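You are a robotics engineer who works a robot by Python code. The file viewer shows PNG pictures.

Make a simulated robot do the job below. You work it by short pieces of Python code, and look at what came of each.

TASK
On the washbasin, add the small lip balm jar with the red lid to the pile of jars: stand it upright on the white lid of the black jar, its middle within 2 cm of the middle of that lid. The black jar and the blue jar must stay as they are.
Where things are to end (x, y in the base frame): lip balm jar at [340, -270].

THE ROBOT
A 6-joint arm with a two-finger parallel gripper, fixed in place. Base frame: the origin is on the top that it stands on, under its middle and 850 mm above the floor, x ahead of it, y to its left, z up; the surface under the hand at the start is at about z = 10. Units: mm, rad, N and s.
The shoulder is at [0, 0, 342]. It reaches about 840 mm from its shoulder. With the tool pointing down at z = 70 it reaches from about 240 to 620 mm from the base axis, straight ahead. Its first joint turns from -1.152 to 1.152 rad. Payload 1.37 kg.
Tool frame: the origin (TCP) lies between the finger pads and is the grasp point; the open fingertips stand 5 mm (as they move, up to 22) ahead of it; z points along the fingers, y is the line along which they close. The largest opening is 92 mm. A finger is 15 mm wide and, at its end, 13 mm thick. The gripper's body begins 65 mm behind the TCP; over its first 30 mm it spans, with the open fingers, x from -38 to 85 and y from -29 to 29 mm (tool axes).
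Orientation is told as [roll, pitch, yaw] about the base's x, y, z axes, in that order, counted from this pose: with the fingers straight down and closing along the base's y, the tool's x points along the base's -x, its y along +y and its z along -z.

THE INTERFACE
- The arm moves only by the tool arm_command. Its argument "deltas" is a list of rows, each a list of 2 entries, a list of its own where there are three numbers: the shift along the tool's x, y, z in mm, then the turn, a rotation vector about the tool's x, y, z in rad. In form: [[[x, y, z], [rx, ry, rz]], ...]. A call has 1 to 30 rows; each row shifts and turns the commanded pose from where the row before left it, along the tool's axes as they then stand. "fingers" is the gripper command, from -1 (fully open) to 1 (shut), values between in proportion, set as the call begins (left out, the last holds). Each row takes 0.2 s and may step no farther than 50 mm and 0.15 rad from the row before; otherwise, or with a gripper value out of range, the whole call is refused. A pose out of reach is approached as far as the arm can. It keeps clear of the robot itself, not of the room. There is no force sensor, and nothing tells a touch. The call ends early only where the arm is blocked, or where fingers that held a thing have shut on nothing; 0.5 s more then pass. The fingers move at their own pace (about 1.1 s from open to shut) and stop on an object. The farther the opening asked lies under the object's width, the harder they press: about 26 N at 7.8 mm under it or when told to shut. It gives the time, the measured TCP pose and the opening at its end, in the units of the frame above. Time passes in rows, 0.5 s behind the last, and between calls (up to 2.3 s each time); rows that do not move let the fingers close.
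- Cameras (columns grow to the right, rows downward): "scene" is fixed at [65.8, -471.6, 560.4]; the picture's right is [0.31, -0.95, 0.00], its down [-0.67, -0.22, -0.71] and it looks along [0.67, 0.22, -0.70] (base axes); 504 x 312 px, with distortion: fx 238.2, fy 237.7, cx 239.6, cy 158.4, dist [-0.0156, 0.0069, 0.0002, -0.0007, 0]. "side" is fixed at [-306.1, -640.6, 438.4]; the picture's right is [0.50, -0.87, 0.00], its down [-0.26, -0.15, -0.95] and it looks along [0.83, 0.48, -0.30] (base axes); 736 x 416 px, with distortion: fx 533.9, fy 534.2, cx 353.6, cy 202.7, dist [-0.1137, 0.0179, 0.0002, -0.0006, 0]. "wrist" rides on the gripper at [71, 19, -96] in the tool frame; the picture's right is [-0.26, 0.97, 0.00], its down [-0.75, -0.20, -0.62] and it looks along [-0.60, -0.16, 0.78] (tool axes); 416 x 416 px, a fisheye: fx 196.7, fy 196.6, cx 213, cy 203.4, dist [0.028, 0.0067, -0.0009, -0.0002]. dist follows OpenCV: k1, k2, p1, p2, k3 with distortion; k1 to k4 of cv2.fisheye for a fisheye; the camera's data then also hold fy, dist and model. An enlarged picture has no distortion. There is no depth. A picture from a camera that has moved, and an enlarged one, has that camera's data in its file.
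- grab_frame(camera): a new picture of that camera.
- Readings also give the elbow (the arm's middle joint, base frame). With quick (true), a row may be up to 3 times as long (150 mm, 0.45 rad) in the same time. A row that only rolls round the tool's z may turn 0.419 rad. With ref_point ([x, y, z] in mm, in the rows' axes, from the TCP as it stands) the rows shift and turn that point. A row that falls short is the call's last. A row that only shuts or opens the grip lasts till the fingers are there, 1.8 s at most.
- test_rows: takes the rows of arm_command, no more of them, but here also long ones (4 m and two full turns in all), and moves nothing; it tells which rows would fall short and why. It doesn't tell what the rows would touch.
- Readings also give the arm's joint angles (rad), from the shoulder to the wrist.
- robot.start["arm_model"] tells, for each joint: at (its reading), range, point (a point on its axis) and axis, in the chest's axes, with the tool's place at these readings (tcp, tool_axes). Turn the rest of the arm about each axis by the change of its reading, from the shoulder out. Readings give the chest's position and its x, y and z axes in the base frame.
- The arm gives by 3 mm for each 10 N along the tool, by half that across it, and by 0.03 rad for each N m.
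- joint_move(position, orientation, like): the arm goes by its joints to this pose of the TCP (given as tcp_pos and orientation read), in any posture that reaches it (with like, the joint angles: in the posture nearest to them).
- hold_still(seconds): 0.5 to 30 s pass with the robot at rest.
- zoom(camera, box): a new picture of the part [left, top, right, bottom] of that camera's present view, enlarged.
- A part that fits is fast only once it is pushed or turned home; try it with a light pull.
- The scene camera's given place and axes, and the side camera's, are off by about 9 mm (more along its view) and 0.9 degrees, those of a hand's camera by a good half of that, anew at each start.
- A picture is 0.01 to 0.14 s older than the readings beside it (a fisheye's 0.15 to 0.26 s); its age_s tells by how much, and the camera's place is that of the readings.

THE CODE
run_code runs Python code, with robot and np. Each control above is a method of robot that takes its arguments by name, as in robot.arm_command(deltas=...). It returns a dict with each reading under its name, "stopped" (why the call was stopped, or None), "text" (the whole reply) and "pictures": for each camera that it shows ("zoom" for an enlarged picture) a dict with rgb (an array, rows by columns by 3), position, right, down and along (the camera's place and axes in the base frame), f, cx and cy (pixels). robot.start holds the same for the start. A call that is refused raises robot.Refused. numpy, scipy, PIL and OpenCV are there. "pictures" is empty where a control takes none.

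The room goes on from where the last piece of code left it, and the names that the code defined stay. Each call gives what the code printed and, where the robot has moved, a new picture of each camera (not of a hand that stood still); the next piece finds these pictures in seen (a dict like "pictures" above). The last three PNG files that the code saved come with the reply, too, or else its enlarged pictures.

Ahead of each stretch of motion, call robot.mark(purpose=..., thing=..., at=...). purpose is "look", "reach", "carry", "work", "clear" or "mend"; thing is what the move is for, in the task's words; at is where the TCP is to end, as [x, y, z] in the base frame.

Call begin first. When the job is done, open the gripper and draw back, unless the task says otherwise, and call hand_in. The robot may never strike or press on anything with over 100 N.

Request:
begin()

```text
The code runs in /workdir/runs/start0.
time: 0.0
tcp_pos: [306.0, -358.3, 339.2]
orientation: [0.0, -0.001, 0.0]
grip_width: 92.2
joint angles: [0.866, 0.529, 0.0, 1.525, 0.0, 1.086, -0.866]
elbow: [134.1, -154.2, 635.8]
chest position: [0.7, 0.5, 341.1]
chest axes: [[1.0, -0.0004, 0.0], [0.0004, 1.0, 0.0], [0.0, 0.0, 1.0]]
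at 0 s; pictures: scene, wrist, side
```

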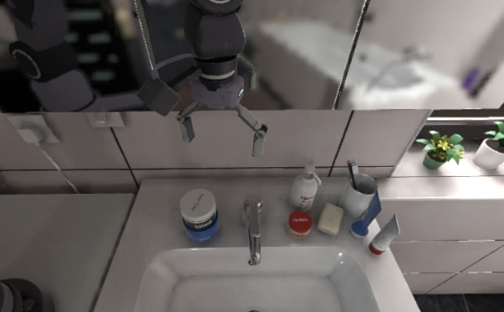

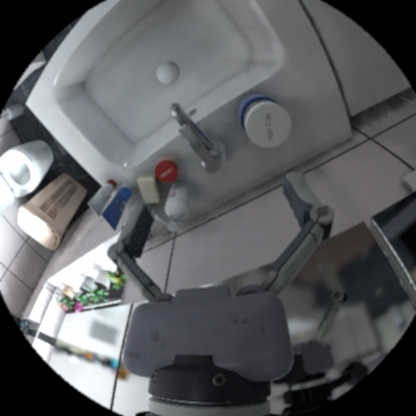

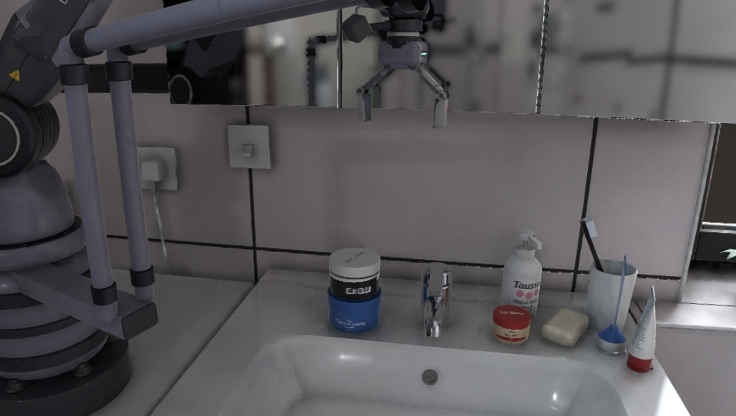

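```python
from PIL import Image
import cv2
print(robot.start['arm_model'])
print({k:v for k,v in robot.start.items() if k not in('pictures','arm_model')})
for c,p in robot.start['pictures'].items():
    print(c,{k:v for k,v in p.items() if k!='rgb'})
Z={}
def zoom(name,cam,box):
    r=robot.zoom(camera=cam,box=box)
    p=r['pictures']['zoom']; Z[name]=p
    Image.fromarray(p['rgb']).save(name+'.png')
    print(name,p['rgb'].shape,{k:v for k,v in p.items() if k!='rgb'})
    return p
zoom('sc_balm','scene',[265,160,355,250]);
zoom('si_balm','side',[460,225,600,365]);
zoom('wr_balm','wrist',[120,140,220,240]);
```

```text
{'at': [0.86551, 0.52953, 0.0, 1.52489, 0.00017, 1.08559, -0.86638], 'range': [[-1.11701, 1.11701], [-1.46608, 2.05949], [0.0, 0.0], [0.03491, 2.56563], [-2.86234, 2.86234], [-2.00713, 2.00713], [-3.00197, 3.00197]], 'point': [[0.0, 0.0, -122.0], [0.0, 0.0, 0.0], [35.2, -41.4, 92.8], [134.4, -157.9, 293.9], [195.3, -229.4, 279.0], [305.2, -358.5, 190.0], [305.3, -358.6, 122.0]], 'axis': [[0.0, 0.0, -1.0], [0.7615, 0.6482, 0.0], [0.0, 0.0, 0.0], [0.7615, 0.6482, 0.0], [0.5739, -0.6741, -0.465], [0.7615, 0.6482, 0.0002], [0.0012, -0.0011, -1.0]], 'slides': [False, False, False, False, False, False, False], 'tcp': [305.4, -358.7, -4.0], 'tool_axes': [[-1.0, -0.0007, -0.0012], [-0.0007, 1.0, -0.0011], [0.0012, -0.0011, -1.0]]}
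{'stopped': None, 'text': 'time: 0.0\ntcp_pos: [306.0, -358.3, 339.2]\norientation: [0.0, -0.001, 0.0]\ngrip_width: 92.2\njoint angles: [0.866, 0.529, 0.0, 1.525, 0.0, 1.086, -0.866]\nelbow: [134.1, -154.2, 635.8]\nchest position: [0.7, 0.5, 341.1]\nchest axes: [[1.0, -0.0004, 0.0], [0.0004, 1.0, 0.0], [0.0, 0.0, 1.0]]', 'time': 0.0, 'tcp_pos': [306.0, -358.3, 339.2], 'orientation': [0.0, -0.001, 0.0], 'grip_width': 92.2, 'joint angles': [0.866, 0.529, 0.0, 1.525, 0.0, 1.086, -0.866], 'elbow': [134.1, -154.2, 635.8], 'chest position': [0.7, 0.5, 341.1], 'chest axes': [[1.0, -0.0004, 0.0], [0.0004, 1.0, 0.0], [0.0, 0.0, 1.0]]}
scene {'position': array([  65.8, -471.6,  560.4]), 'right': array([ 0.3127, -0.9499,  0.    ]), 'down': array([-0.6692, -0.2203, -0.7097]), 'along': array([ 0.6741,  0.2219, -0.7045]), 'f': 238.2, 'cx': 239.6, 'cy': 158.4, 'fy': 237.7, 'dist': array([-0.0156,  0.0069,  0.0002, -0.0007,  0.    ]), 'model': 'radial', 'age_s': 0.03}
wrist {'position': array([ 235.1, -339.8,  434.6]), 'right': array([2.621e-01, 9.651e-01, 2.000e-04]), 'down': array([ 0.7522, -0.2045,  0.6265]), 'along': array([ 0.6046, -0.164 , -0.7795]), 'f': 196.7, 'cx': 213.0, 'cy': 203.4, 'fy': 196.6, 'dist': array([ 0.028 ,  0.0067, -0.0009, -0.0002]), 'model': 'fisheye', 'age_s': 0.162}
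side {'position': array([-306.1, -640.6,  438.4]), 'right': array([ 0.5008, -0.8656,  0.    ]), 'down': array([-0.2612, -0.1511, -0.9534]), 'along': array([ 0.8252,  0.4774, -0.3018]), 'f': 533.9, 'cx': 353.6, 'cy': 202.7, 'fy': 534.2, 'dist': array([-0.1137,  0.0179,  0.0002, -0.0006,  0.    ]), 'model': 'radial', 'age_s': 0.042}
sc_balm (313, 504, 3) {'position': array([  65.8, -471.6,  560.4]), 'right': array([ 0.3127, -0.9499,  0.    ]), 'down': array([-0.6692, -0.2203, -0.7097]), 'along': array([ 0.6741,  0.2219, -0.7045]), 'f': 821.4, 'cx': 7.9, 'cy': -5.7, 'age_s': 0.03}
si_balm (416, 736, 3) {'position': array([-306.1, -640.6,  438.4]), 'right': array([ 0.5008, -0.8656,  0.    ]), 'down': array([-0.2612, -0.1511, -0.9534]), 'along': array([ 0.8252,  0.4774, -0.3018]), 'f': 1523.4, 'cx': -149.5, 'cy': -64.1, 'age_s': 0.042}
wr_balm (416, 416, 3) {'position': array([ 235.1, -339.8,  434.6]), 'right': array([2.621e-01, 9.651e-01, 2.000e-04]), 'down': array([ 0.7522, -0.2045,  0.6265]), 'along': array([ 0.6046, -0.164 , -0.7795]), 'f': 739.0, 'cx': 388.4, 'cy': 265.6, 'age_s': 0.162}
at 0 s; pictures: sc_balm.png, si_balm.png, wr_balm.png
```

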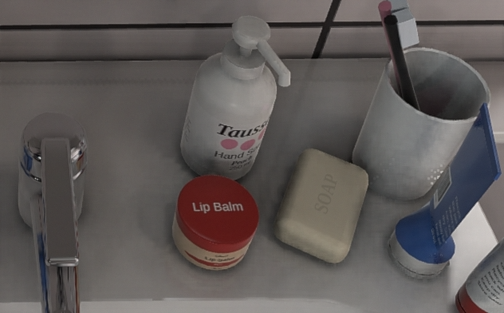

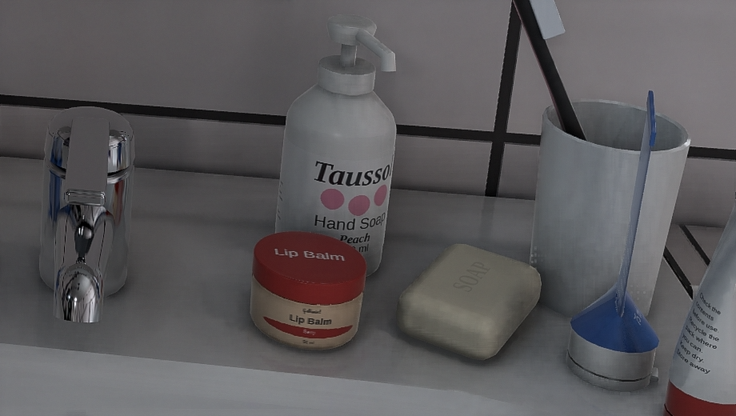

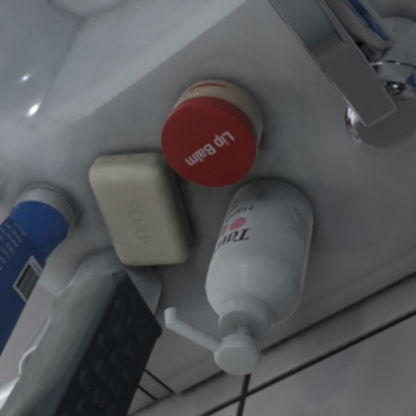

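```python
zoom('sc_pile','scene',[165,180,235,250]);
zoom('si_pile','side',[305,240,405,340]);
zoom('wr_pile','wrist',[230,85,300,155]);
```

```text
sc_pile (313, 504, 3) {'position': array([  65.8, -471.6,  560.4]), 'right': array([ 0.3127, -0.9499,  0.    ]), 'down': array([-0.6692, -0.2203, -0.7097]), 'along': array([ 0.6741,  0.2219, -0.7045]), 'f': 1057.9, 'cx': 428.1, 'cy': -96.1, 'age_s': 0.03}
si_pile (416, 736, 3) {'position': array([-306.1, -640.6,  438.4]), 'right': array([ 0.5008, -0.8656,  0.    ]), 'down': array([-0.2612, -0.1511, -0.9534]), 'along': array([ 0.8252,  0.4774, -0.3018]), 'f': 2196.4, 'cx': 361.9, 'cy': -153.5, 'age_s': 0.042}
wr_pile (416, 416, 3) {'position': array([ 235.1, -339.8,  434.6]), 'right': array([2.621e-01, 9.651e-01, 2.000e-04]), 'down': array([ 0.7522, -0.2045,  0.6265]), 'along': array([ 0.6046, -0.164 , -0.7795]), 'f': 872.5, 'cx': -64.0, 'cy': 635.2, 'age_s': 0.162}
at 0 s; pictures: sc_pile.png, si_pile.png, wr_pile.png
```

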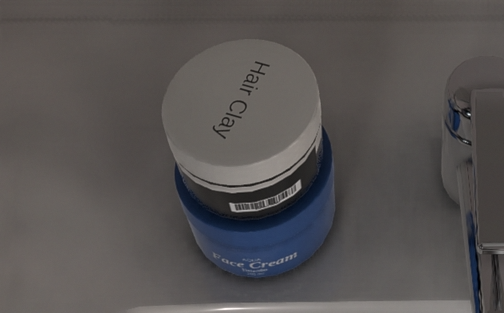

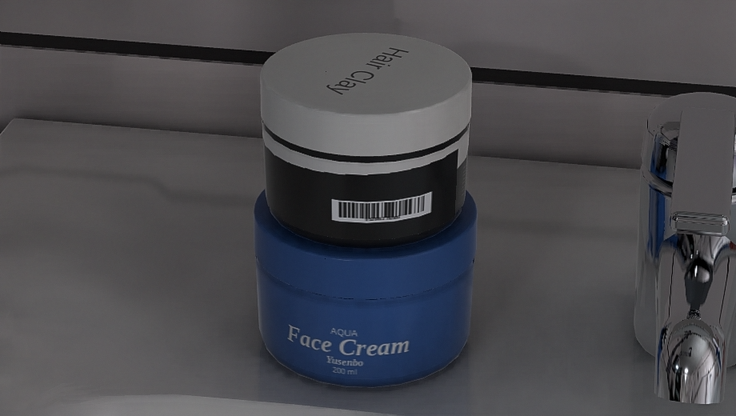

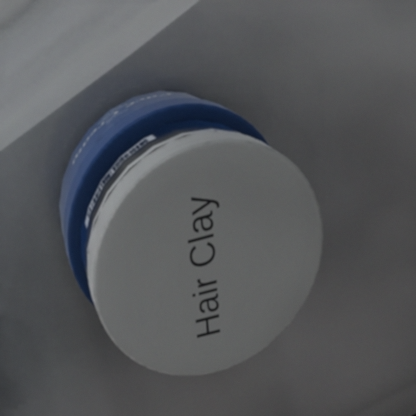

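```python
zoom('sc_b2','scene',[274,197,326,249]);
zoom('si_b2','side',[477,290,547,360]);
zoom('wr_b2','wrist',[132,137,202,207]);
```

```text
sc_b2 (313, 504, 3) {'position': array([  65.8, -471.6,  560.4]), 'right': array([ 0.3127, -0.9499,  0.    ]), 'down': array([-0.6692, -0.2203, -0.7097]), 'along': array([ 0.6741,  0.2219, -0.7045]), 'f': 1420.8, 'cx': -109.8, 'cy': -231.3, 'age_s': 0.03}
si_b2 (416, 736, 3) {'position': array([-306.1, -640.6,  438.4]), 'right': array([ 0.5008, -0.8656,  0.    ]), 'down': array([-0.2612, -0.1511, -0.9534]), 'along': array([ 0.8252,  0.4774, -0.3018]), 'f': 3033.4, 'cx': -549.9, 'cy': -500.6, 'age_s': 0.042}
wr_b2 (416, 416, 3) {'position': array([ 235.1, -339.8,  434.6]), 'right': array([2.621e-01, 9.651e-01, 2.000e-04]), 'down': array([ 0.7522, -0.2045,  0.6265]), 'along': array([ 0.6046, -0.164 , -0.7795]), 'f': 1052.9, 'cx': 474.9, 'cy': 392.6, 'age_s': 0.162}
at 0 s; pictures: sc_b2.png, si_b2.png, wr_b2.png
```

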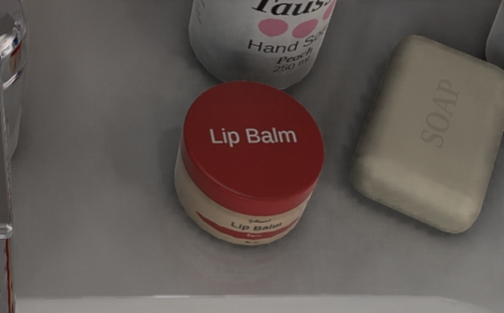

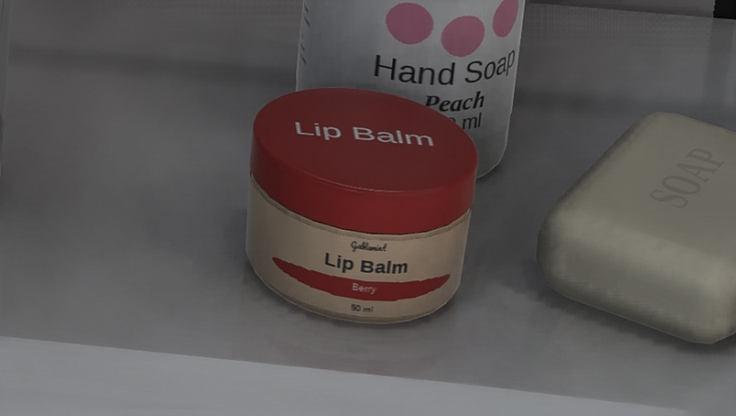

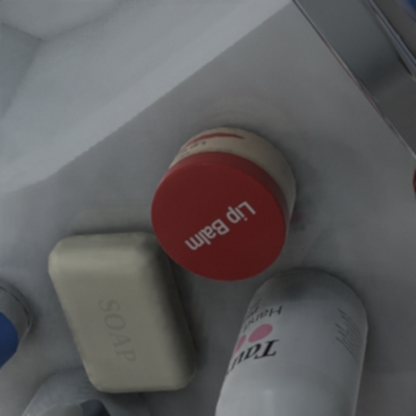

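```python
def ray(p,u,v):
    d=p['along']+p['right']*(u-p['cx'])/p['f']+p['down']*(v-p['cy'])/p['f']
    return np.array(p['position'],float),d/np.linalg.norm(d)
def tri(obs):
    A=np.zeros((3,3));b=np.zeros(3);rs=[]
    for n,u,v in obs:
        o,d=ray(Z[n],u,v);M=np.eye(3)-np.outer(d,d);A+=M;b+=M@o;rs.append((o,M))
    X=np.linalg.solve(A,b)
    return X.round(1),[round(float(np.linalg.norm(M@(X-o))),1) for o,M in rs]
def atz(n,u,v,z):
    o,d=ray(Z[n],u,v);return (o+d*(z-o[2])/d[2]).round(1)
def proj(p,X):
    d=np.asarray(X,float)-p['position'];w=d@p['along']
    return np.stack([p['cx']+p['f']*(d@p['right'])/w,p['cy']+p['f']*(d@p['down'])/w],-1)
print('balm top',tri([('sc_b2',253,137),('si_b2',364,136),('wr_b2',220,224)]))
print('pile top',tri([('sc_pile',241,101),('si_pile',367,72),('wr_pile',205,264)]))
print('soap top',tri([('sc_balm',326,194),('si_balm',472,277),('wr_balm',137,222)]))
print('pump top',tri([('sc_balm',251,27),('si_balm',351,22),('wr_balm',237,356)]))
print('nozzle',tri([('sc_balm',285,77),('si_balm',390,59),('wr_balm',169,318)]))
for z in (40,45,50):
    print(z,[atz(*o,z) for o in [('sc_b2',253,137),('si_b2',364,136),('wr_b2',220,224)]])
    print(' ',atz('sc_b2',184,130,z),atz('sc_b2',324,145,z),atz('si_b2',253,125,z),atz('si_b2',477,150,z),atz('wr_b2',152,215,z),atz('wr_b2',285,230,z))
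```

```text
balm top (array([ 411.9, -504.6,   45.9]), [14.9, 8.2, 9.4])
pile top (array([ 339.8, -274.8,  112.5]), [11.3, 6.3, 7.8])
soap top (array([ 456. , -578.6,   33.8]), [16.1, 9.0, 10.3])
pump top (array([ 487.6, -498.6,  149.5]), [12.4, 8.0, 7.2])
nozzle (array([ 455.6, -525.4,  144.4]), [12.9, 7.8, 7.8])
40 [array([ 405.8, -517.1,   40. ]), array([ 425.2, -493.8,   40. ]), array([ 423.8, -503.4,   40. ])]
  [ 400.2 -489.6   40. ] [ 411.2 -545.3   40. ] [ 416.4 -467.    40. ] [ 432.6 -521.    40. ] [ 412.2 -529.5   40. ] [ 433.8 -477.8   40. ]
45 [array([ 402.5, -516.7,   45. ]), array([ 416. , -495.7,   45. ]), array([ 421.4, -501.4,   45. ])]
  [ 396.9 -489.4   45. ] [ 407.9 -544.6   45. ] [ 407.3 -469.2   45. ] [ 423.3 -522.5   45. ] [ 410.  -527.1   45. ] [ 431.2 -476.1   45. ]
50 [array([ 399.3, -516.3,   50. ]), array([ 406.9, -497.5,   50. ]), array([ 419. , -499.3,   50. ])]
  [ 393.7 -489.2   50. ] [ 404.6 -543.9   50. ] [ 398.3 -471.4   50. ] [ 414. -524.   50.] [ 407.7 -524.7   50. ] [ 428.7 -474.3   50. ]
at 0 s; pictures: none, as the robot has not moved
```

```python
zoom('sc_g','scene',[120,0,320,170]);
zoom('si_g','side',[290,0,500,140]);
p=robot.start['pictures']['wrist']
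Image.fromarray(p['rgb']).resize((1248,1248),Image.LANCZOS).save('w0.png')
```

```text
sc_g (313, 504, 3) {'position': array([  65.8, -471.6,  560.4]), 'right': array([ 0.3127, -0.9499,  0.    ]), 'down': array([-0.6692, -0.2203, -0.7097]), 'along': array([ 0.6741,  0.2219, -0.7045]), 'f': 434.1, 'cx': 287.7, 'cy': 291.4, 'age_s': 0.03}
si_g (416, 736, 3) {'position': array([-306.1, -640.6,  438.4]), 'right': array([ 0.5008, -0.8656,  0.    ]), 'down': array([-0.2612, -0.1511, -0.9534]), 'along': array([ 0.8252,  0.4774, -0.3018]), 'f': 1530.0, 'cx': 245.2, 'cy': 596.0, 'age_s': 0.042}
at 0 s; pictures: sc_g.png, si_g.png, w0.png
```

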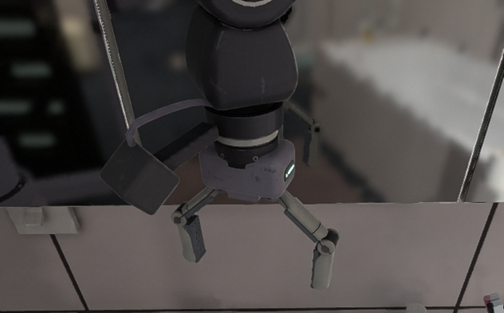

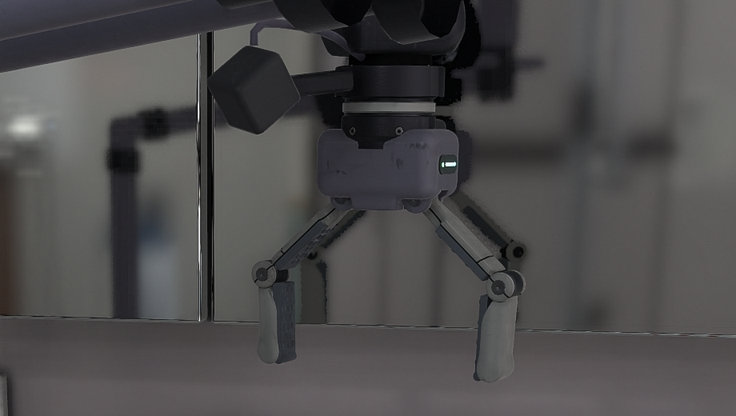

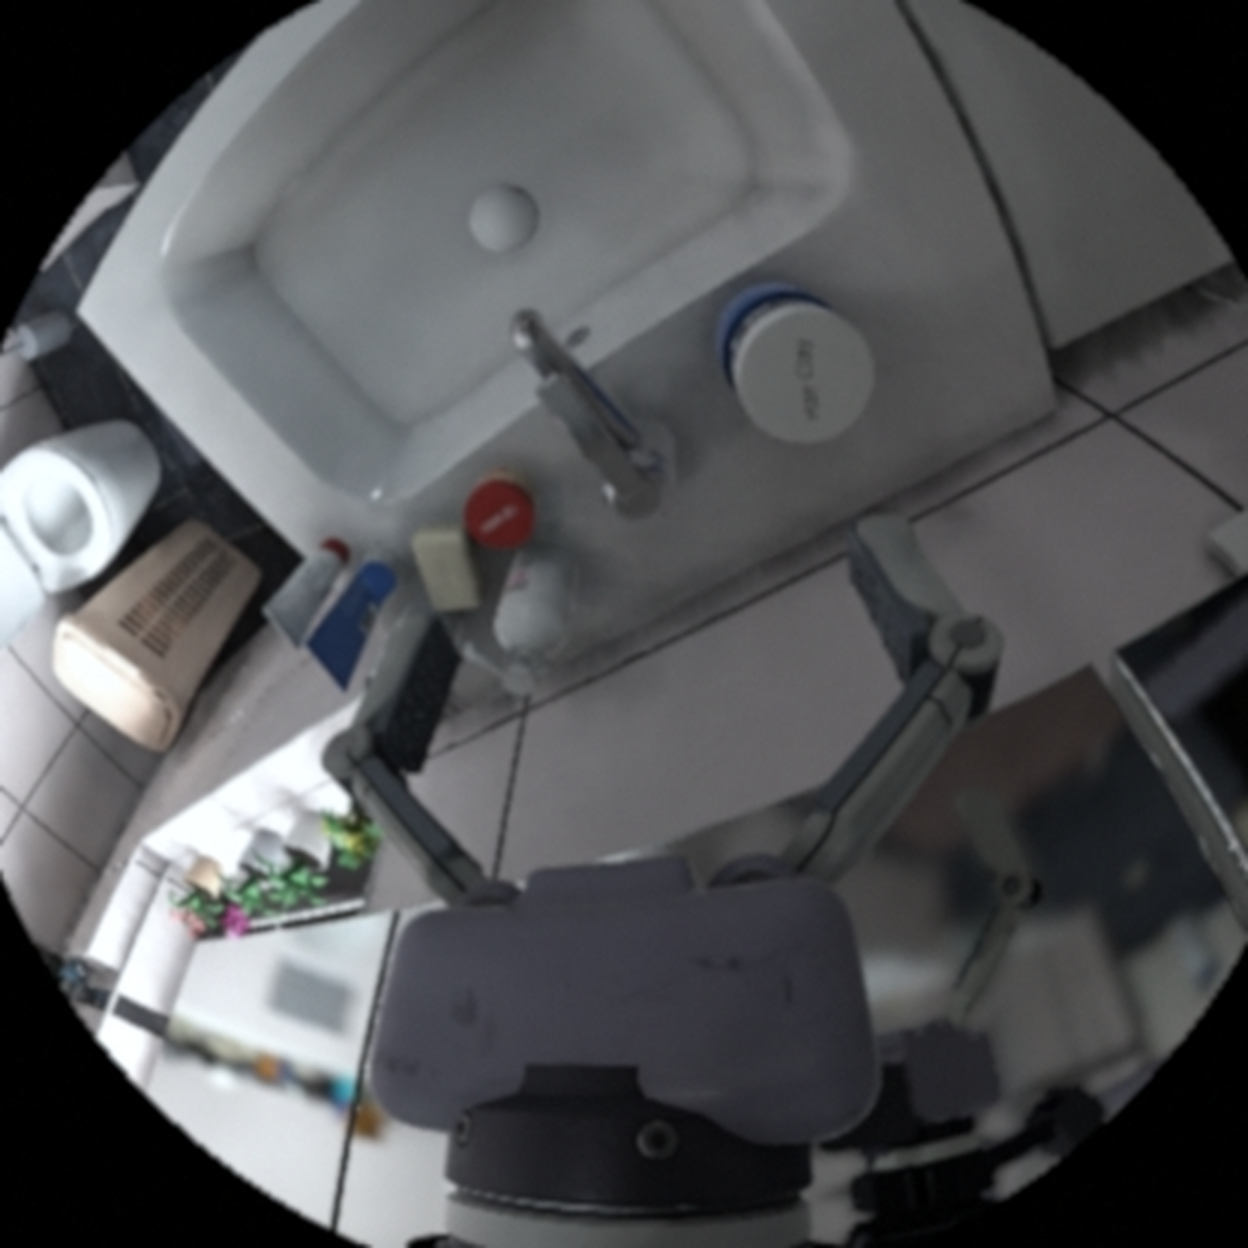

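```python
p=robot.start['pictures']['scene']
Image.fromarray(p['rgb']).resize((1512,936),Image.LANCZOS).save('s0.png')
p=robot.start['pictures']['side']
Image.fromarray(p['rgb']).resize((1472,832),Image.LANCZOS).save('d0.png')
```

```text
at 0 s; pictures: s0.png, d0.png
```

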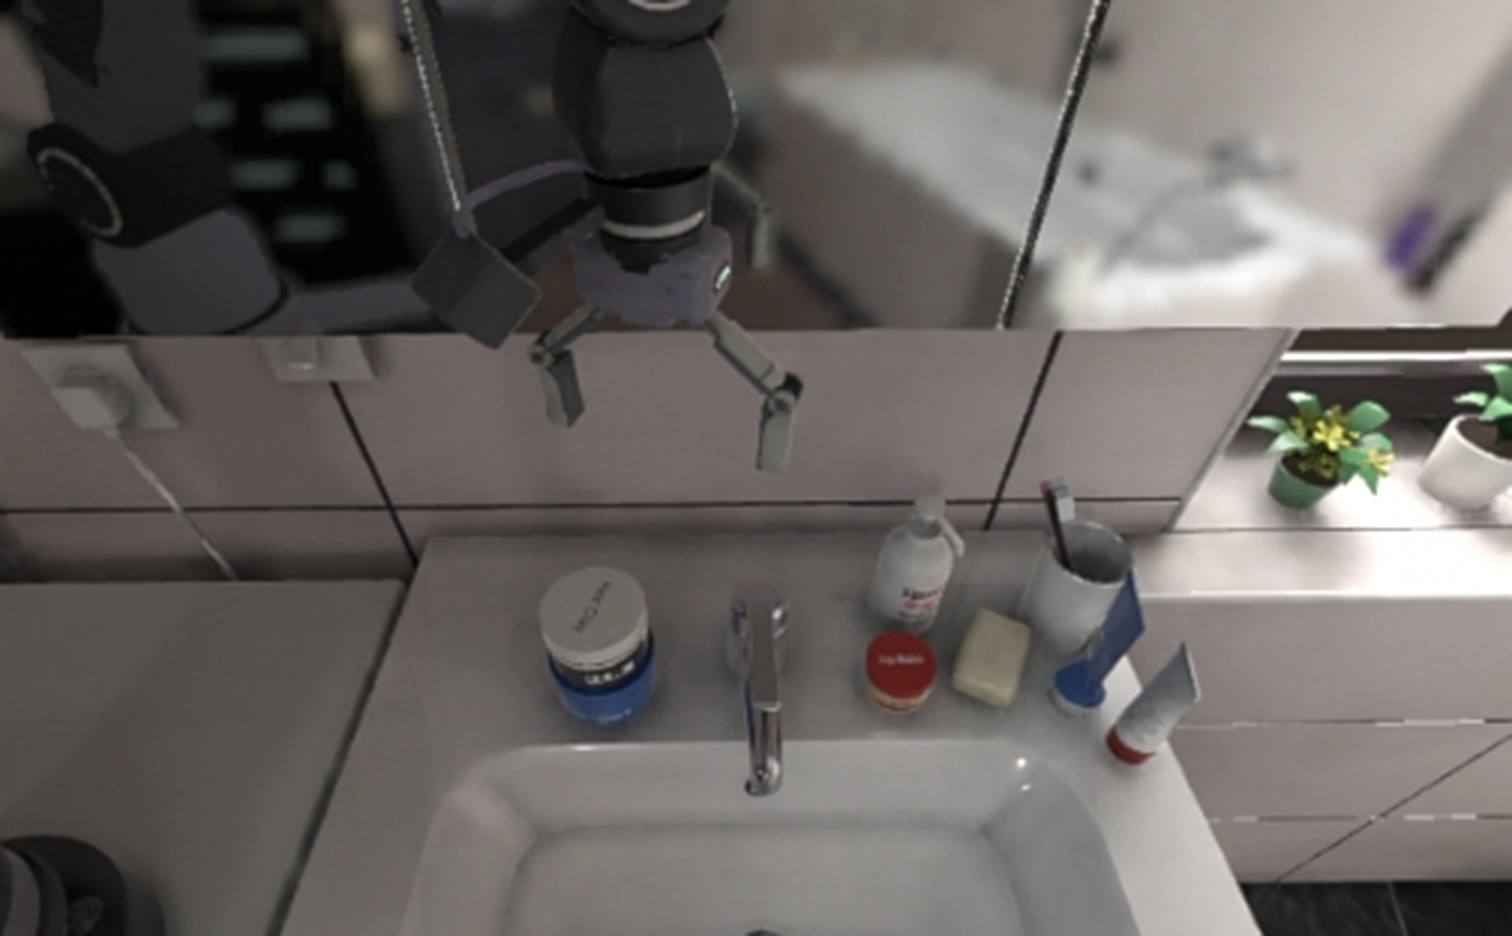

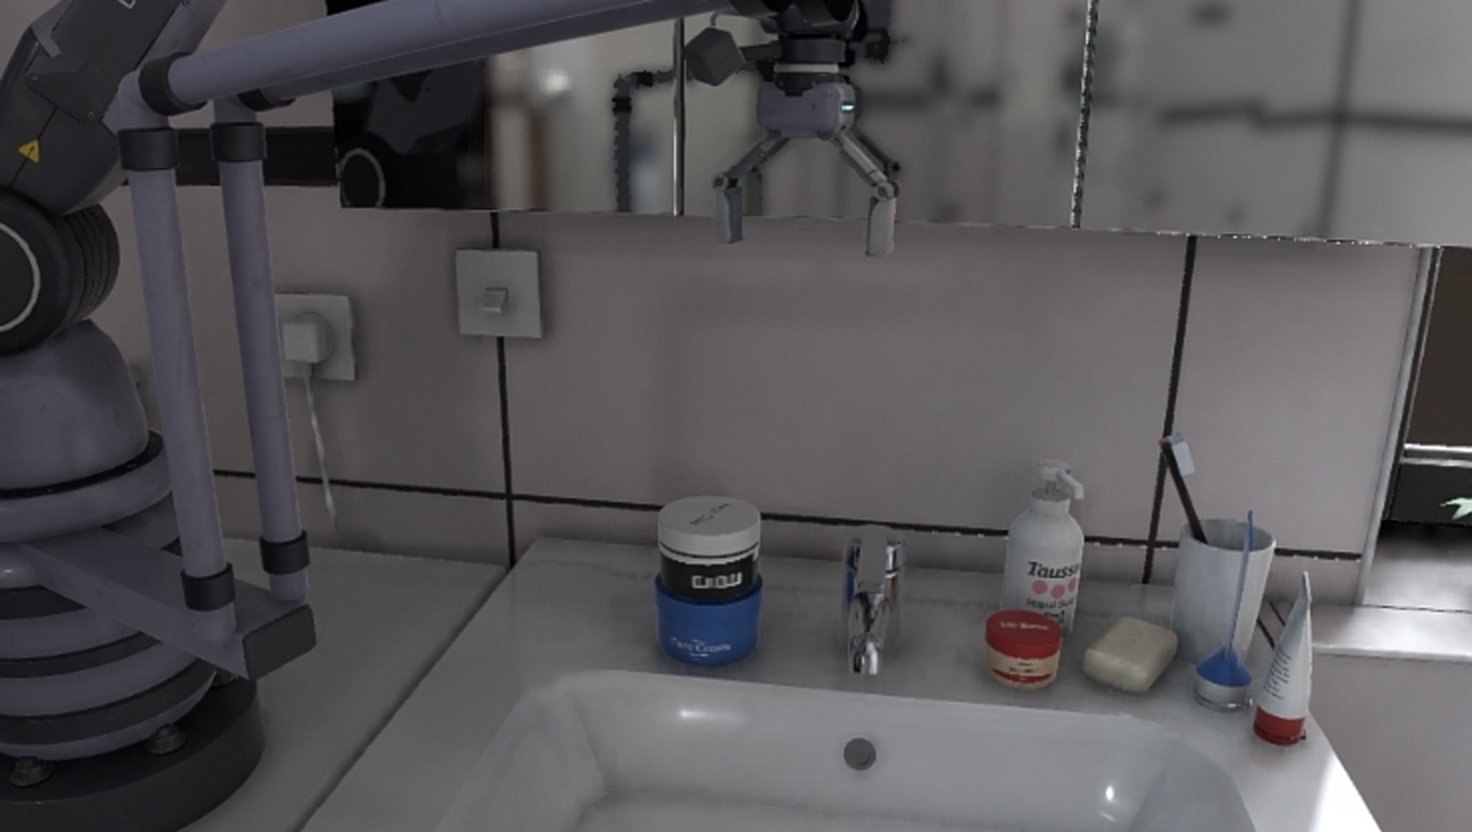

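```python
zoom('sc_f','scene',[170,90,275,165]);
zoom('si_f','side',[335,55,465,135]);
zoom('wr_f','wrist',[270,110,400,240]);
```

```text
sc_f (313, 504, 3) {'position': array([  65.8, -471.6,  560.4]), 'right': array([ 0.3127, -0.9499,  0.    ]), 'down': array([-0.6692, -0.2203, -0.7097]), 'along': array([ 0.6741,  0.2219, -0.7045]), 'f': 988.9, 'cx': 323.0, 'cy': 285.1, 'age_s': 0.03}
si_f (416, 736, 3) {'position': array([-306.1, -640.6,  438.4]), 'right': array([ 0.5008, -0.8656,  0.    ]), 'down': array([-0.2612, -0.1511, -0.9534]), 'along': array([ 0.8252,  0.4774, -0.3018]), 'f': 2712.5, 'cx': 128.4, 'cy': 760.5, 'age_s': 0.042}
wr_f (416, 416, 3) {'position': array([ 235.1, -339.8,  434.6]), 'right': array([2.621e-01, 9.651e-01, 2.000e-04]), 'down': array([ 0.7522, -0.2045,  0.6265]), 'along': array([ 0.6046, -0.164 , -0.7795]), 'f': 353.3, 'cx': -105.9, 'cy': 291.7, 'age_s': 0.162}
at 0 s; pictures: sc_f.png, si_f.png, wr_f.png
```

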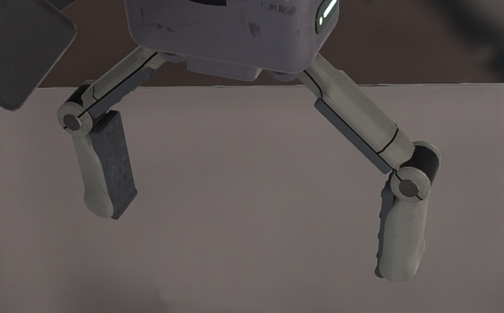

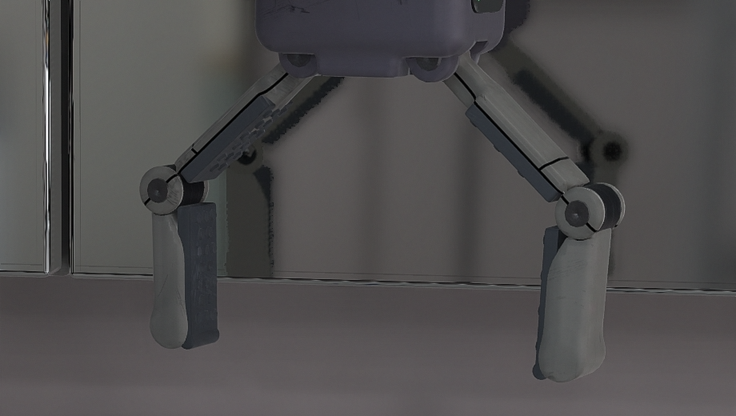

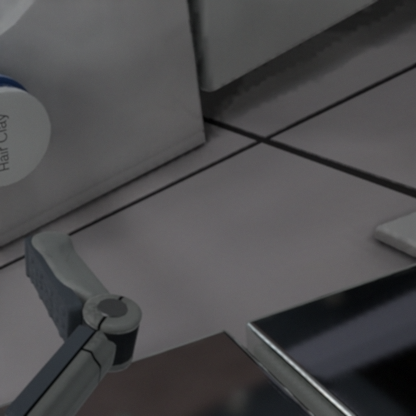

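```python
zoom('sc_t','scene',[290,100,390,185]);
zoom('si_t','side',[490,100,660,290]);
zoom('wr_t','wrist',[105,205,215,315]);
```

```text
sc_t (313, 504, 3) {'position': array([  65.8, -471.6,  560.4]), 'right': array([ 0.3127, -0.9499,  0.    ]), 'down': array([-0.6692, -0.2203, -0.7097]), 'along': array([ 0.6741,  0.2219, -0.7045]), 'f': 868.5, 'cx': -116.4, 'cy': 214.8, 'age_s': 0.03}
si_t (416, 736, 3) {'position': array([-306.1, -640.6,  438.4]), 'right': array([ 0.5008, -0.8656,  0.    ]), 'down': array([-0.2612, -0.1511, -0.9534]), 'along': array([ 0.8252,  0.4774, -0.3018]), 'f': 1119.9, 'cx': -112.3, 'cy': 225.0, 'age_s': 0.042}
wr_t (416, 416, 3) {'position': array([ 235.1, -339.8,  434.6]), 'right': array([2.621e-01, 9.651e-01, 2.000e-04]), 'down': array([ 0.7522, -0.2045,  0.6265]), 'along': array([ 0.6046, -0.164 , -0.7795]), 'f': 597.9, 'cx': 408.0, 'cy': -5.1, 'age_s': 0.162}
at 0 s; pictures: sc_t.png, si_t.png, wr_t.png
```

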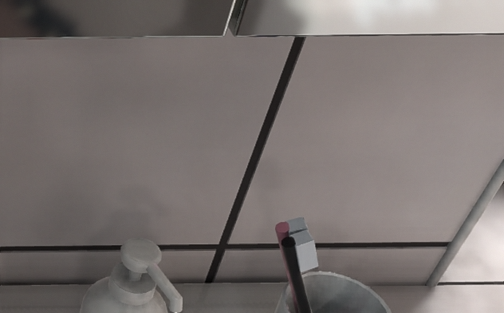

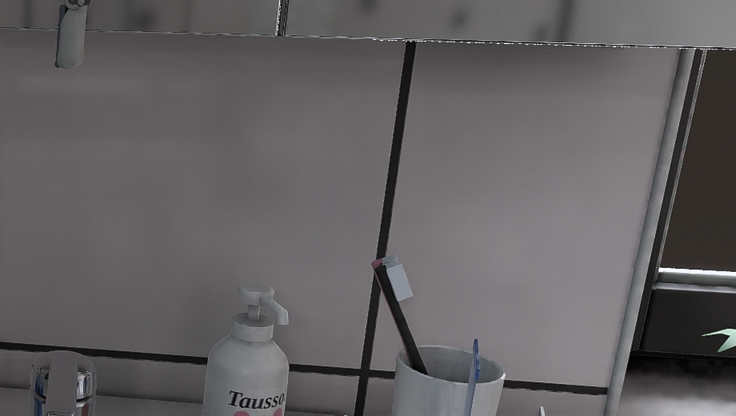

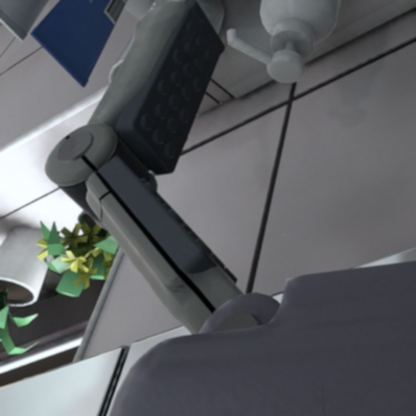

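```python
from scipy.optimize import least_squares
from scipy.spatial.transform import Rotation as Rot
R0=np.diag([-1.,1,-1])
def Rof(o): return Rot.from_euler('xyz',o).as_matrix()@R0
def ori(R): return Rot.from_matrix(R@R0.T).as_euler('xyz')
for k,c in (('sc0','scene'),('si0','side'),('wr0','wrist')): Z[k]=robot.start['pictures'][c]
def camdir(p,u,v):
    if 'model' in p:
        K=np.array([[p['f'],0,p['cx']],[0,p['fy'],p['cy']],[0,0,1]])
        if p['model']=='fisheye':
            x=(u-p['cx'])/p['f'];y=(v-p['cy'])/p['fy'];td=np.hypot(x,y);t=td;k=p['dist']
            for i in range(20): t=td/(1+k[0]*t**2+k[1]*t**4+k[2]*t**6+k[3]*t**8)
            return np.array([np.sin(t)*x/td,np.sin(t)*y/td,np.cos(t)])
        x,y=cv2.undistortPoints(np.array([[[u,v]]],float),K,np.array(p['dist'])).ravel()
    else: x=(u-p['cx'])/p['f'];y=(v-p['cy'])/p['f']
    d=np.array([x,y,1]);return d/np.linalg.norm(d)
def Rc(p):
    M=np.stack([p['right'],p['down'],p['along']],1);U,_,V=np.linalg.svd(M);return U@V
def up(u,v,s): return ((u+.5)/s-.5,(v+.5)/s-.5)
OBS={
'balm':[('sc_b2',253,137),('si_b2',364,136),('wr_b2',220,224)],
'balmL':[('sc_b2',211,142),('si_b2',297,133),('wr_b2',255,212)],
'pile':[('sc_pile',241,101),('si_pile',367,72),('wr_pile',205,264)],
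'pileH':[('sc_pile',270,65),('si_pile',409,52),('wr_pile',197,337)],
'soap':[('sc_balm',326,194),('si_balm',472,277),('wr_balm',137,222)],
'pump':[('sc_balm',251,27),('si_balm',351,22),('wr_balm',237,356)],
'cross1':[('sc0',*up(392,507,3)),('si0',*up(509,496,2)),('wr_f',263,140)],
'cross2':[('sc_t',221,246),('si_t',364,372),('wr_t',291,99)],
'seam2':[('sc_t',229,36),('si_t',280,36),('wr_t',125,347)],
'seam1':[('si_f',60,275),('wr_f',236,328)],
'corner':[('sc0',*up(430,537,3)),('si0',*up(538,538,2)),('wr_f',205,143)],
}
KN={'kp':[('sc_f',72,122),('si_f',156,190),('wr_f',113,307)],'km':[('sc_f',408,188),('si_f',576,213),('wr_t',74,146)],
    't1':[('sc_f',117,219),('si_f',191,348)],'t2':[('sc_f',137,192),('si_f',219,340)]}
T0=np.array(robot.start['tcp_pos']);RT0=Rof(robot.start['orientation'])
IDX={'sc':0,'si':1,'wr':2}
def campose(n,C):
    p=Z[n];c=C[IDX[n[:2]]];R=Rc(p)
    return p['position']+R@c[:3],R@Rot.from_rotvec(c[3:]).as_matrix()
def BA():
    global CAL,PT
    names=list(OBS)
    dirs={k:[(o[0],camdir(Z[o[0]],o[1],o[2])) for o in v] for k,v in {**OBS,**KN}.items()}
    def tri0(k):
        A=np.zeros((3,3));b=np.zeros(3)
        for n,d in dirs[k]:
            o,R=campose(n,np.zeros((3,6)));d=R@d;M=np.eye(3)-np.outer(d,d);A+=M;b+=M@o
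        return np.linalg.solve(A,b)
    x0=np.concatenate([np.zeros(18),[8,56,-35]]+[tri0(k) for k in names])
    def pts(x):
        P=dict(zip(names,x[21:].reshape(-1,3)));a,b,c=x[18:21]
        for k,v in dict(kp=[a,b,c],km=[a,-b,c],t1=[7.5,46,5],t2=[-7.5,46,5]).items(): P[k]=T0+RT0@np.array(v)
        return P
    def res(x,verb=False):
        C=x[:18].reshape(3,6);P=pts(x);r=[];cp={}
        for k,v in dirs.items():
            ee=[]
            for n,d in v:
                if n not in cp: cp[n]=campose(n,C)
                o,R=cp[n];w=R.T@(P[k]-o);L=np.linalg.norm(w);e=w-d*L
                s=np.hypot(.4,L*.0012)
                if k in('t1','t2','seam1','corner'): s*=2
                r.append(e/s);ee.append(round(float(np.linalg.norm(e)),1))
            if verb: print(k,P[k].round(1),ee)
        r.append((C/np.array([[5,5,8,.009,.009,.009]]*2+[[3,3,4,.005,.005,.005]])).ravel())
        r.append([(x[18]-8.5)/1.5])
        r.append([(P['cross1'][2]-P['cross2'][2])/1,(P['seam1'][2]-P['seam2'][2])/1.5])
        return np.concatenate(r)
    s=least_squares(res,x0,x_scale='jac',loss='soft_l1');res(s.x,True)
    CAL=s.x[:18].reshape(3,6);PT=pts(s.x);print(CAL.round(4),s.x[18:21])
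    cov=np.linalg.inv(s.jac.T@s.jac);print(np.sqrt(np.diag(cov))[21:30].round(1))
np.set_printoptions(suppress=True)
BA()
```

```text
balm [ 415.5 -498.4   48.8] [0.2, 0.6, 0.3]
balmL [ 414.  -482.5   46. ] [3.5, 0.4, 1.0]
pile [ 340.2 -272.2  119.5] [0.3, 0.3, 0.2]
pileH [ 365.1 -276.6  119.4] [0.1, 0.1, 0.1]
soap [ 460.9 -572.3   35.3] [0.5, 0.1, 0.4]
pump [ 490.3 -493.1  151.8] [1.4, 0.3, 0.6]
cross1 [433.8   5.6  46. ] [0.6, 0.6, 0.1]
cross2 [ 626.8 -561.6   46.1] [0.6, 0.0, 0.3]
seam2 [ 437.5 -501.7  342.7] [0.2, 1.1, 0.3]
seam1 [ 351.2 -241.9  342.5] [0.7, 0.0]
corner [441.6 -20.5   3.5] [0.9, 0.3, 0.5]
kp [ 297.7 -302.9  372.6] [0.1, 0.4, 0.1]
km [ 297.7 -413.7  372.6] [0.1, 0.3, 0.2]
t1 [ 298.5 -312.3  334.2] [0.3, 0.5]
t2 [ 313.5 -312.3  334.2] [0.5, 0.5]
[[-3.6069  1.0542 12.8317  0.0253 -0.0127  0.0012]
 [-1.0004 -0.7632 -0.8292  0.0033  0.0053  0.001 ]
 [ 1.006  -2.1077 -2.1135  0.0051 -0.0003 -0.006 ]] [  8.31578     55.41065688 -33.36729325]
[3.1 2.1 4.2 3.2 1.9 4.3 2.2 1.5 3.4]
at 0 s; pictures: none, as the robot has not moved
```

```python
del OBS['balmL']
BA()
def cray(n,u,v):
    o,R=campose(n,CAL);return o,R@camdir(Z[n],u,v)
def catz(n,u,v,z):
    o,d=cray(n,u,v);return (o+d*(z-o[2])/d[2]).round(1)
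def ctri(obs):
    A=np.zeros((3,3));b=np.zeros(3);rs=[]
    for n,u,v in obs:
        o,d=cray(n,u,v);M=np.eye(3)-np.outer(d,d);A+=M;b+=M@o;rs.append((o,M))
    X=np.linalg.solve(A,b)
    return X.round(1),[round(float(np.linalg.norm(M@(X-o))),1) for o,M in rs]
def cproj(n,X):
    o,R=campose(n,CAL);w=(np.asarray(X,float)-o)@R;p=Z[n]
    return np.stack([p['cx']+p['f']*w[...,0]/w[...,2],p['cy']+p['f']*w[...,1]/w[...,2]],-1)
def circ(c,r,z):
    a=np.linspace(0,2*np.pi,48,endpoint=False);return np.stack([c[0]+r*np.cos(a),c[1]+r*np.sin(a),a*0+z],1)
def overlay(n,curves,out=None,s=2):
    im=cv2.resize(Z[n]['rgb'],None,fx=s,fy=s,interpolation=cv2.INTER_CUBIC)
    im=np.clip(im.astype(float)*1.6,0,255).astype(np.uint8)
    cols=[(0,255,0),(255,255,0),(0,255,255),(255,0,255)]
    for i,c in enumerate(curves):
        for q in cproj(n,c): cv2.circle(im,(int(round((q[0]+.5)*s-.5)),int(round((q[1]+.5)*s-.5))),1,cols[i%4],-1)
    Image.fromarray(im).save((out or 'o_'+n)+'.png')
b=PT['balm'];P=PT['pile']
print('soap corners',[catz('wr_b2',u,v,27) for u,v in [(50,245),(155,232),(197,382),(95,392)]])
print('soap corners',[catz('sc_b2',u,v,25) for u,v in [(350,178),(405,35),(468,230)]])
print('tap lever front',ctri([('sc_balm',62,259),('si_balm',86,193)]))
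print('tap lever back',ctri([('sc_balm',60,138),('si_balm',91,110)]))
overlay('si_b2',[circ(b,27,b[2]),circ(b,26,8),circ(b,27,b[2]-14)])
overlay('si_pile',[circ(P,38,P[2]),circ(P,41,8)])
overlay('wr_b2',[circ(b,27,b[2]),circ(b,26,8)])
```

```text
balm [ 415.6 -498.5   48.6] [0.2, 0.6, 0.3]
pile [ 340.3 -272.2  119.3] [0.4, 0.4, 0.2]
pileH [ 365.3 -276.6  119.3] [0.2, 0.2, 0.1]
soap [ 461.1 -572.5   35.1] [0.7, 0.1, 0.5]
pump [ 490.6 -493.2  151.6] [1.1, 0.2, 0.6]
cross1 [433.9   5.7  45.7] [0.6, 0.6, 0.1]
cross2 [ 627.2 -561.8   45.8] [0.3, 0.1, 0.2]
seam2 [ 437.7 -501.8  342.7] [0.2, 1.1, 0.4]
seam1 [ 351.3 -241.9  342.4] [0.6, 0.0]
corner [441.8 -20.5   3.3] [1.0, 0.3, 0.5]
kp [ 297.7 -302.9  372.5] [0.1, 0.4, 0.1]
km [ 297.7 -413.7  372.5] [0.1, 0.3, 0.2]
t1 [ 298.5 -312.3  334.2] [0.3, 0.5]
t2 [ 313.5 -312.3  334.2] [0.6, 0.5]
[[-3.7232  0.9406 12.6647  0.0248 -0.0124  0.0016]
 [-1.1592 -0.8358 -0.9581  0.0031  0.0056  0.0009]
 [ 0.9927 -2.1459 -2.059   0.0046 -0.0003 -0.0063]] [  8.30120436  55.406993   -33.35770464]
[3.1 2.1 4.2 2.2 1.5 3.4 2.4 1.5 3.5]
soap corners [array([ 416.3, -584.9,   27. ]), array([ 422.2, -536.6,   27. ]), array([ 504.6, -553.7,   27. ]), array([ 497.6, -605.3,   27. ])]
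soap corners [array([ 424.6, -540.9,   25. ]), array([ 505.3, -557.2,   25. ]), array([ 415.8, -587.7,   25. ])]
tap lever front (array([ 311. , -414.3,  109.5]), [0.6, 0.6])
tap lever back (array([ 387.6, -388.8,  117. ]), [1.4, 1.4])
at 0 s; pictures: o_si_b2.png, o_si_pile.png, o_wr_b2.png
```

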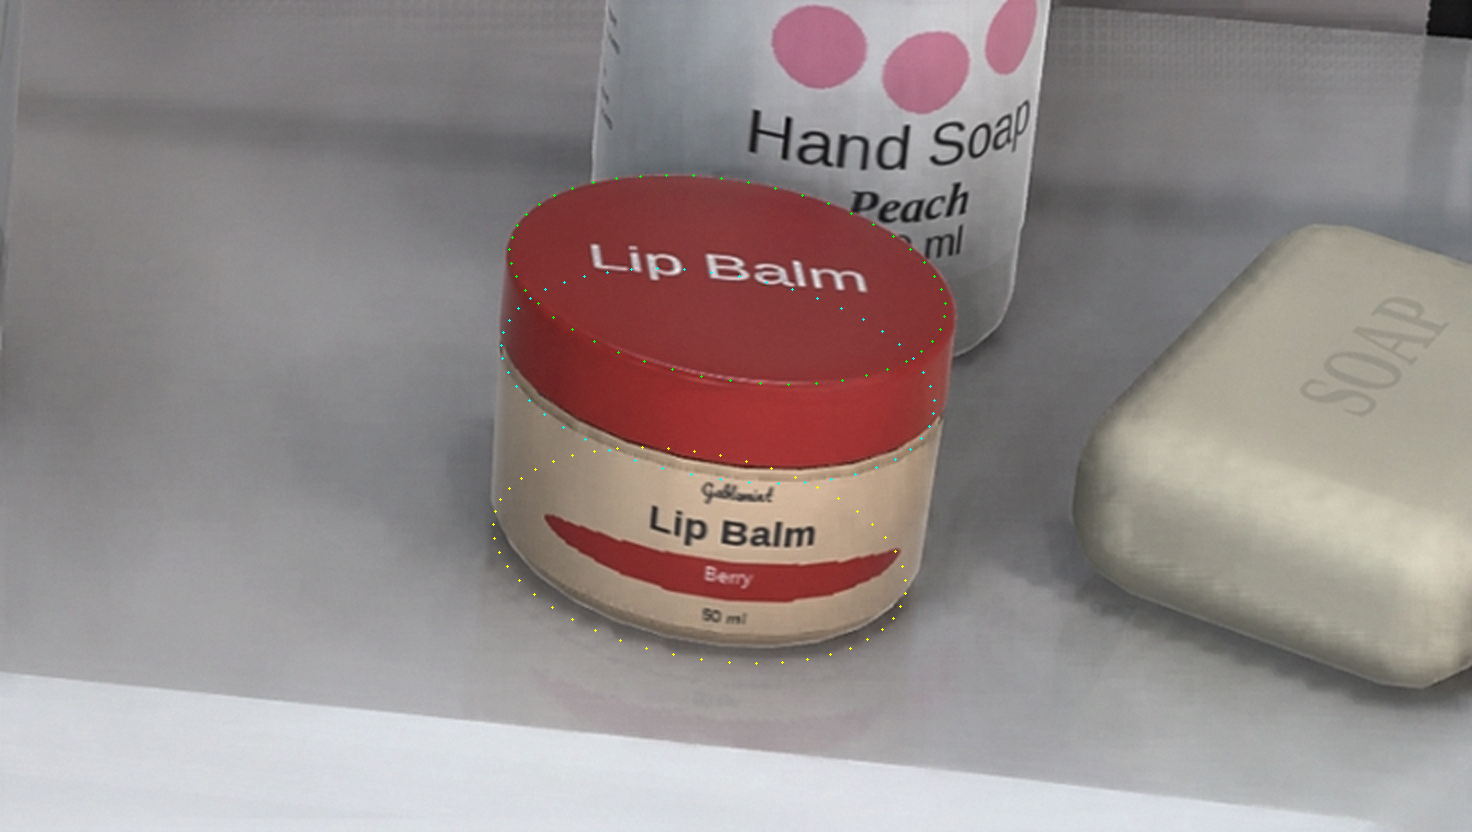

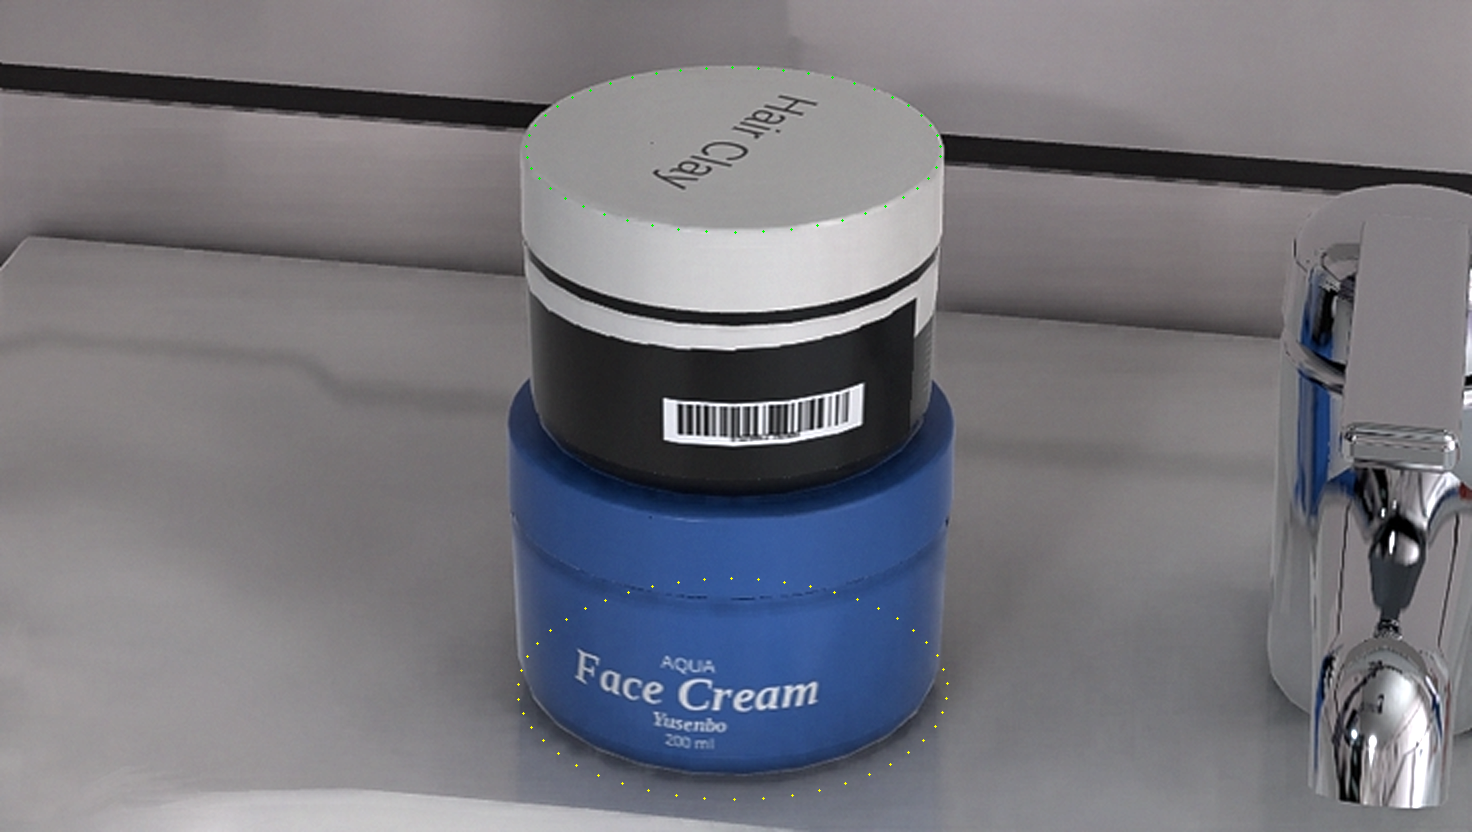

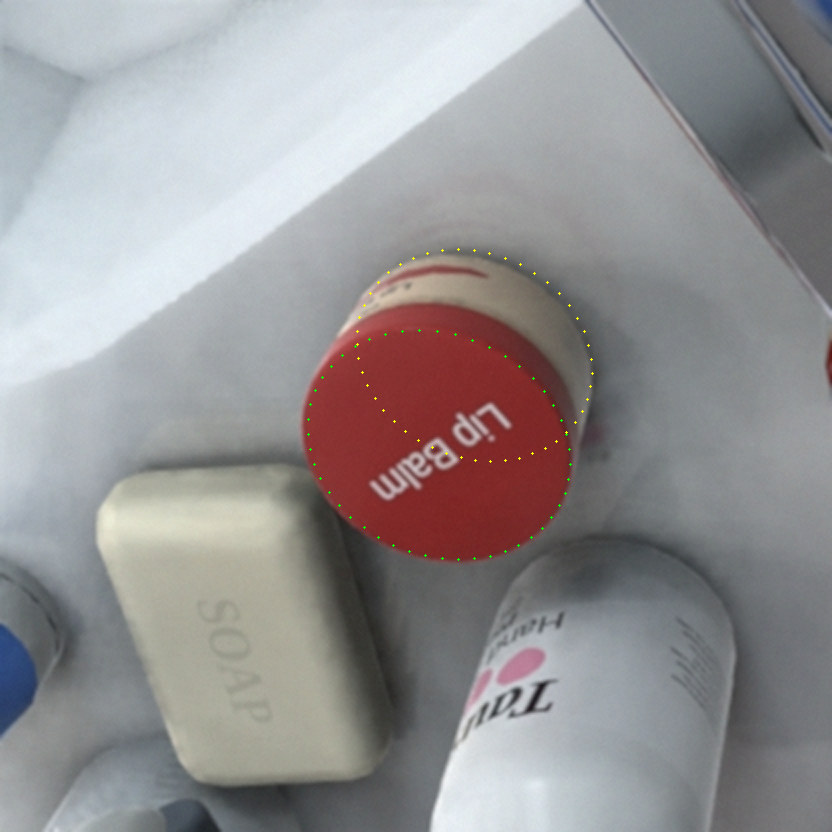

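```python
zoom('sc_tap','scene',[215,188,300,272]);
zoom('si_tap','side',[390,255,480,345]);
zoom('wr_tap','wrist',[155,92,240,177]);
```

```text
sc_tap (313, 504, 3) {'position': array([  65.8, -471.6,  560.4]), 'right': array([ 0.3127, -0.9499,  0.    ]), 'down': array([-0.6692, -0.2203, -0.7097]), 'along': array([ 0.6741,  0.2219, -0.7045]), 'f': 879.8, 'cx': 185.3, 'cy': -109.8, 'age_s': 0.03}
si_tap (416, 736, 3) {'position': array([-306.1, -640.6,  438.4]), 'right': array([ 0.5008, -0.8656,  0.    ]), 'down': array([-0.2612, -0.1511, -0.9534]), 'along': array([ 0.8252,  0.4774, -0.3018]), 'f': 2414.1, 'cx': -4.6, 'cy': -236.7, 'age_s': 0.042}
wr_tap (416, 416, 3) {'position': array([ 235.1, -339.8,  434.6]), 'right': array([0.2621, 0.9651, 0.0002]), 'down': array([ 0.7522, -0.2045,  0.6265]), 'along': array([ 0.6046, -0.164 , -0.7795]), 'f': 810.7, 'cx': 282.6, 'cy': 525.5, 'age_s': 0.162}
at 0 s; pictures: sc_tap.png, si_tap.png, wr_tap.png
```

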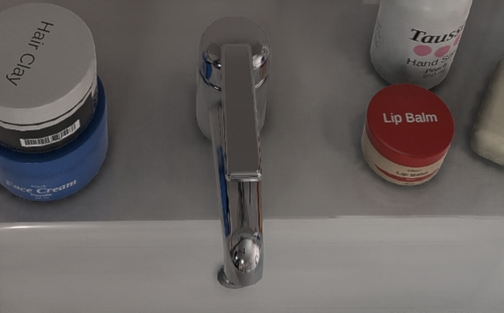

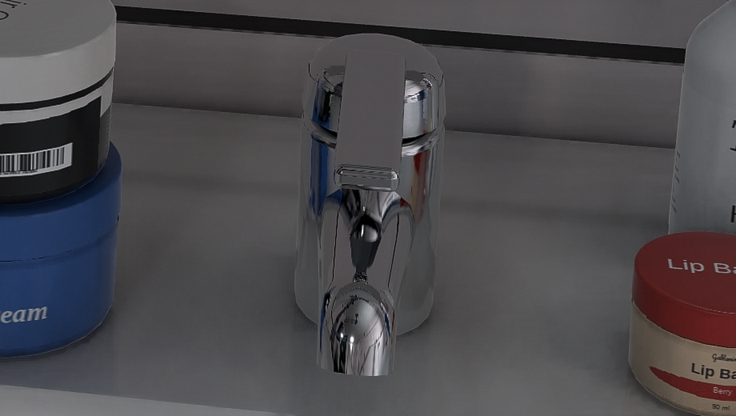

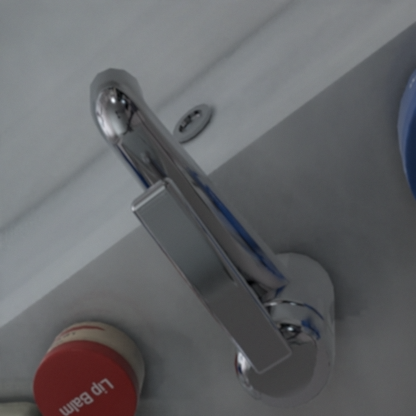

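```python
zoom('sc_cam','scene',[125,45,205,125]);
zoom('si_cam','side',[325,0,405,70]);
zoom('si_soap','side',[525,292,595,362]);
```

```text
sc_cam (313, 504, 3) {'position': array([  65.8, -471.6,  560.4]), 'right': array([ 0.3127, -0.9499,  0.    ]), 'down': array([-0.6692, -0.2203, -0.7097]), 'along': array([ 0.6741,  0.2219, -0.7045]), 'f': 922.4, 'cx': 541.9, 'cy': 442.2, 'age_s': 0.03}
si_cam (416, 736, 3) {'position': array([-306.1, -640.6,  438.4]), 'right': array([ 0.5008, -0.8656,  0.    ]), 'down': array([-0.2612, -0.1511, -0.9534]), 'along': array([ 0.8252,  0.4774, -0.3018]), 'f': 3056.2, 'cx': 301.1, 'cy': 1180.5, 'age_s': 0.042}
si_soap (416, 736, 3) {'position': array([-306.1, -640.6,  438.4]), 'right': array([ 0.5008, -0.8656,  0.    ]), 'down': array([-0.2612, -0.1511, -0.9534]), 'along': array([ 0.8252,  0.4774, -0.3018]), 'f': 2992.4, 'cx': -820.8, 'cy': -508.1, 'age_s': 0.042}
at 0 s; pictures: sc_cam.png, si_cam.png, si_soap.png
```

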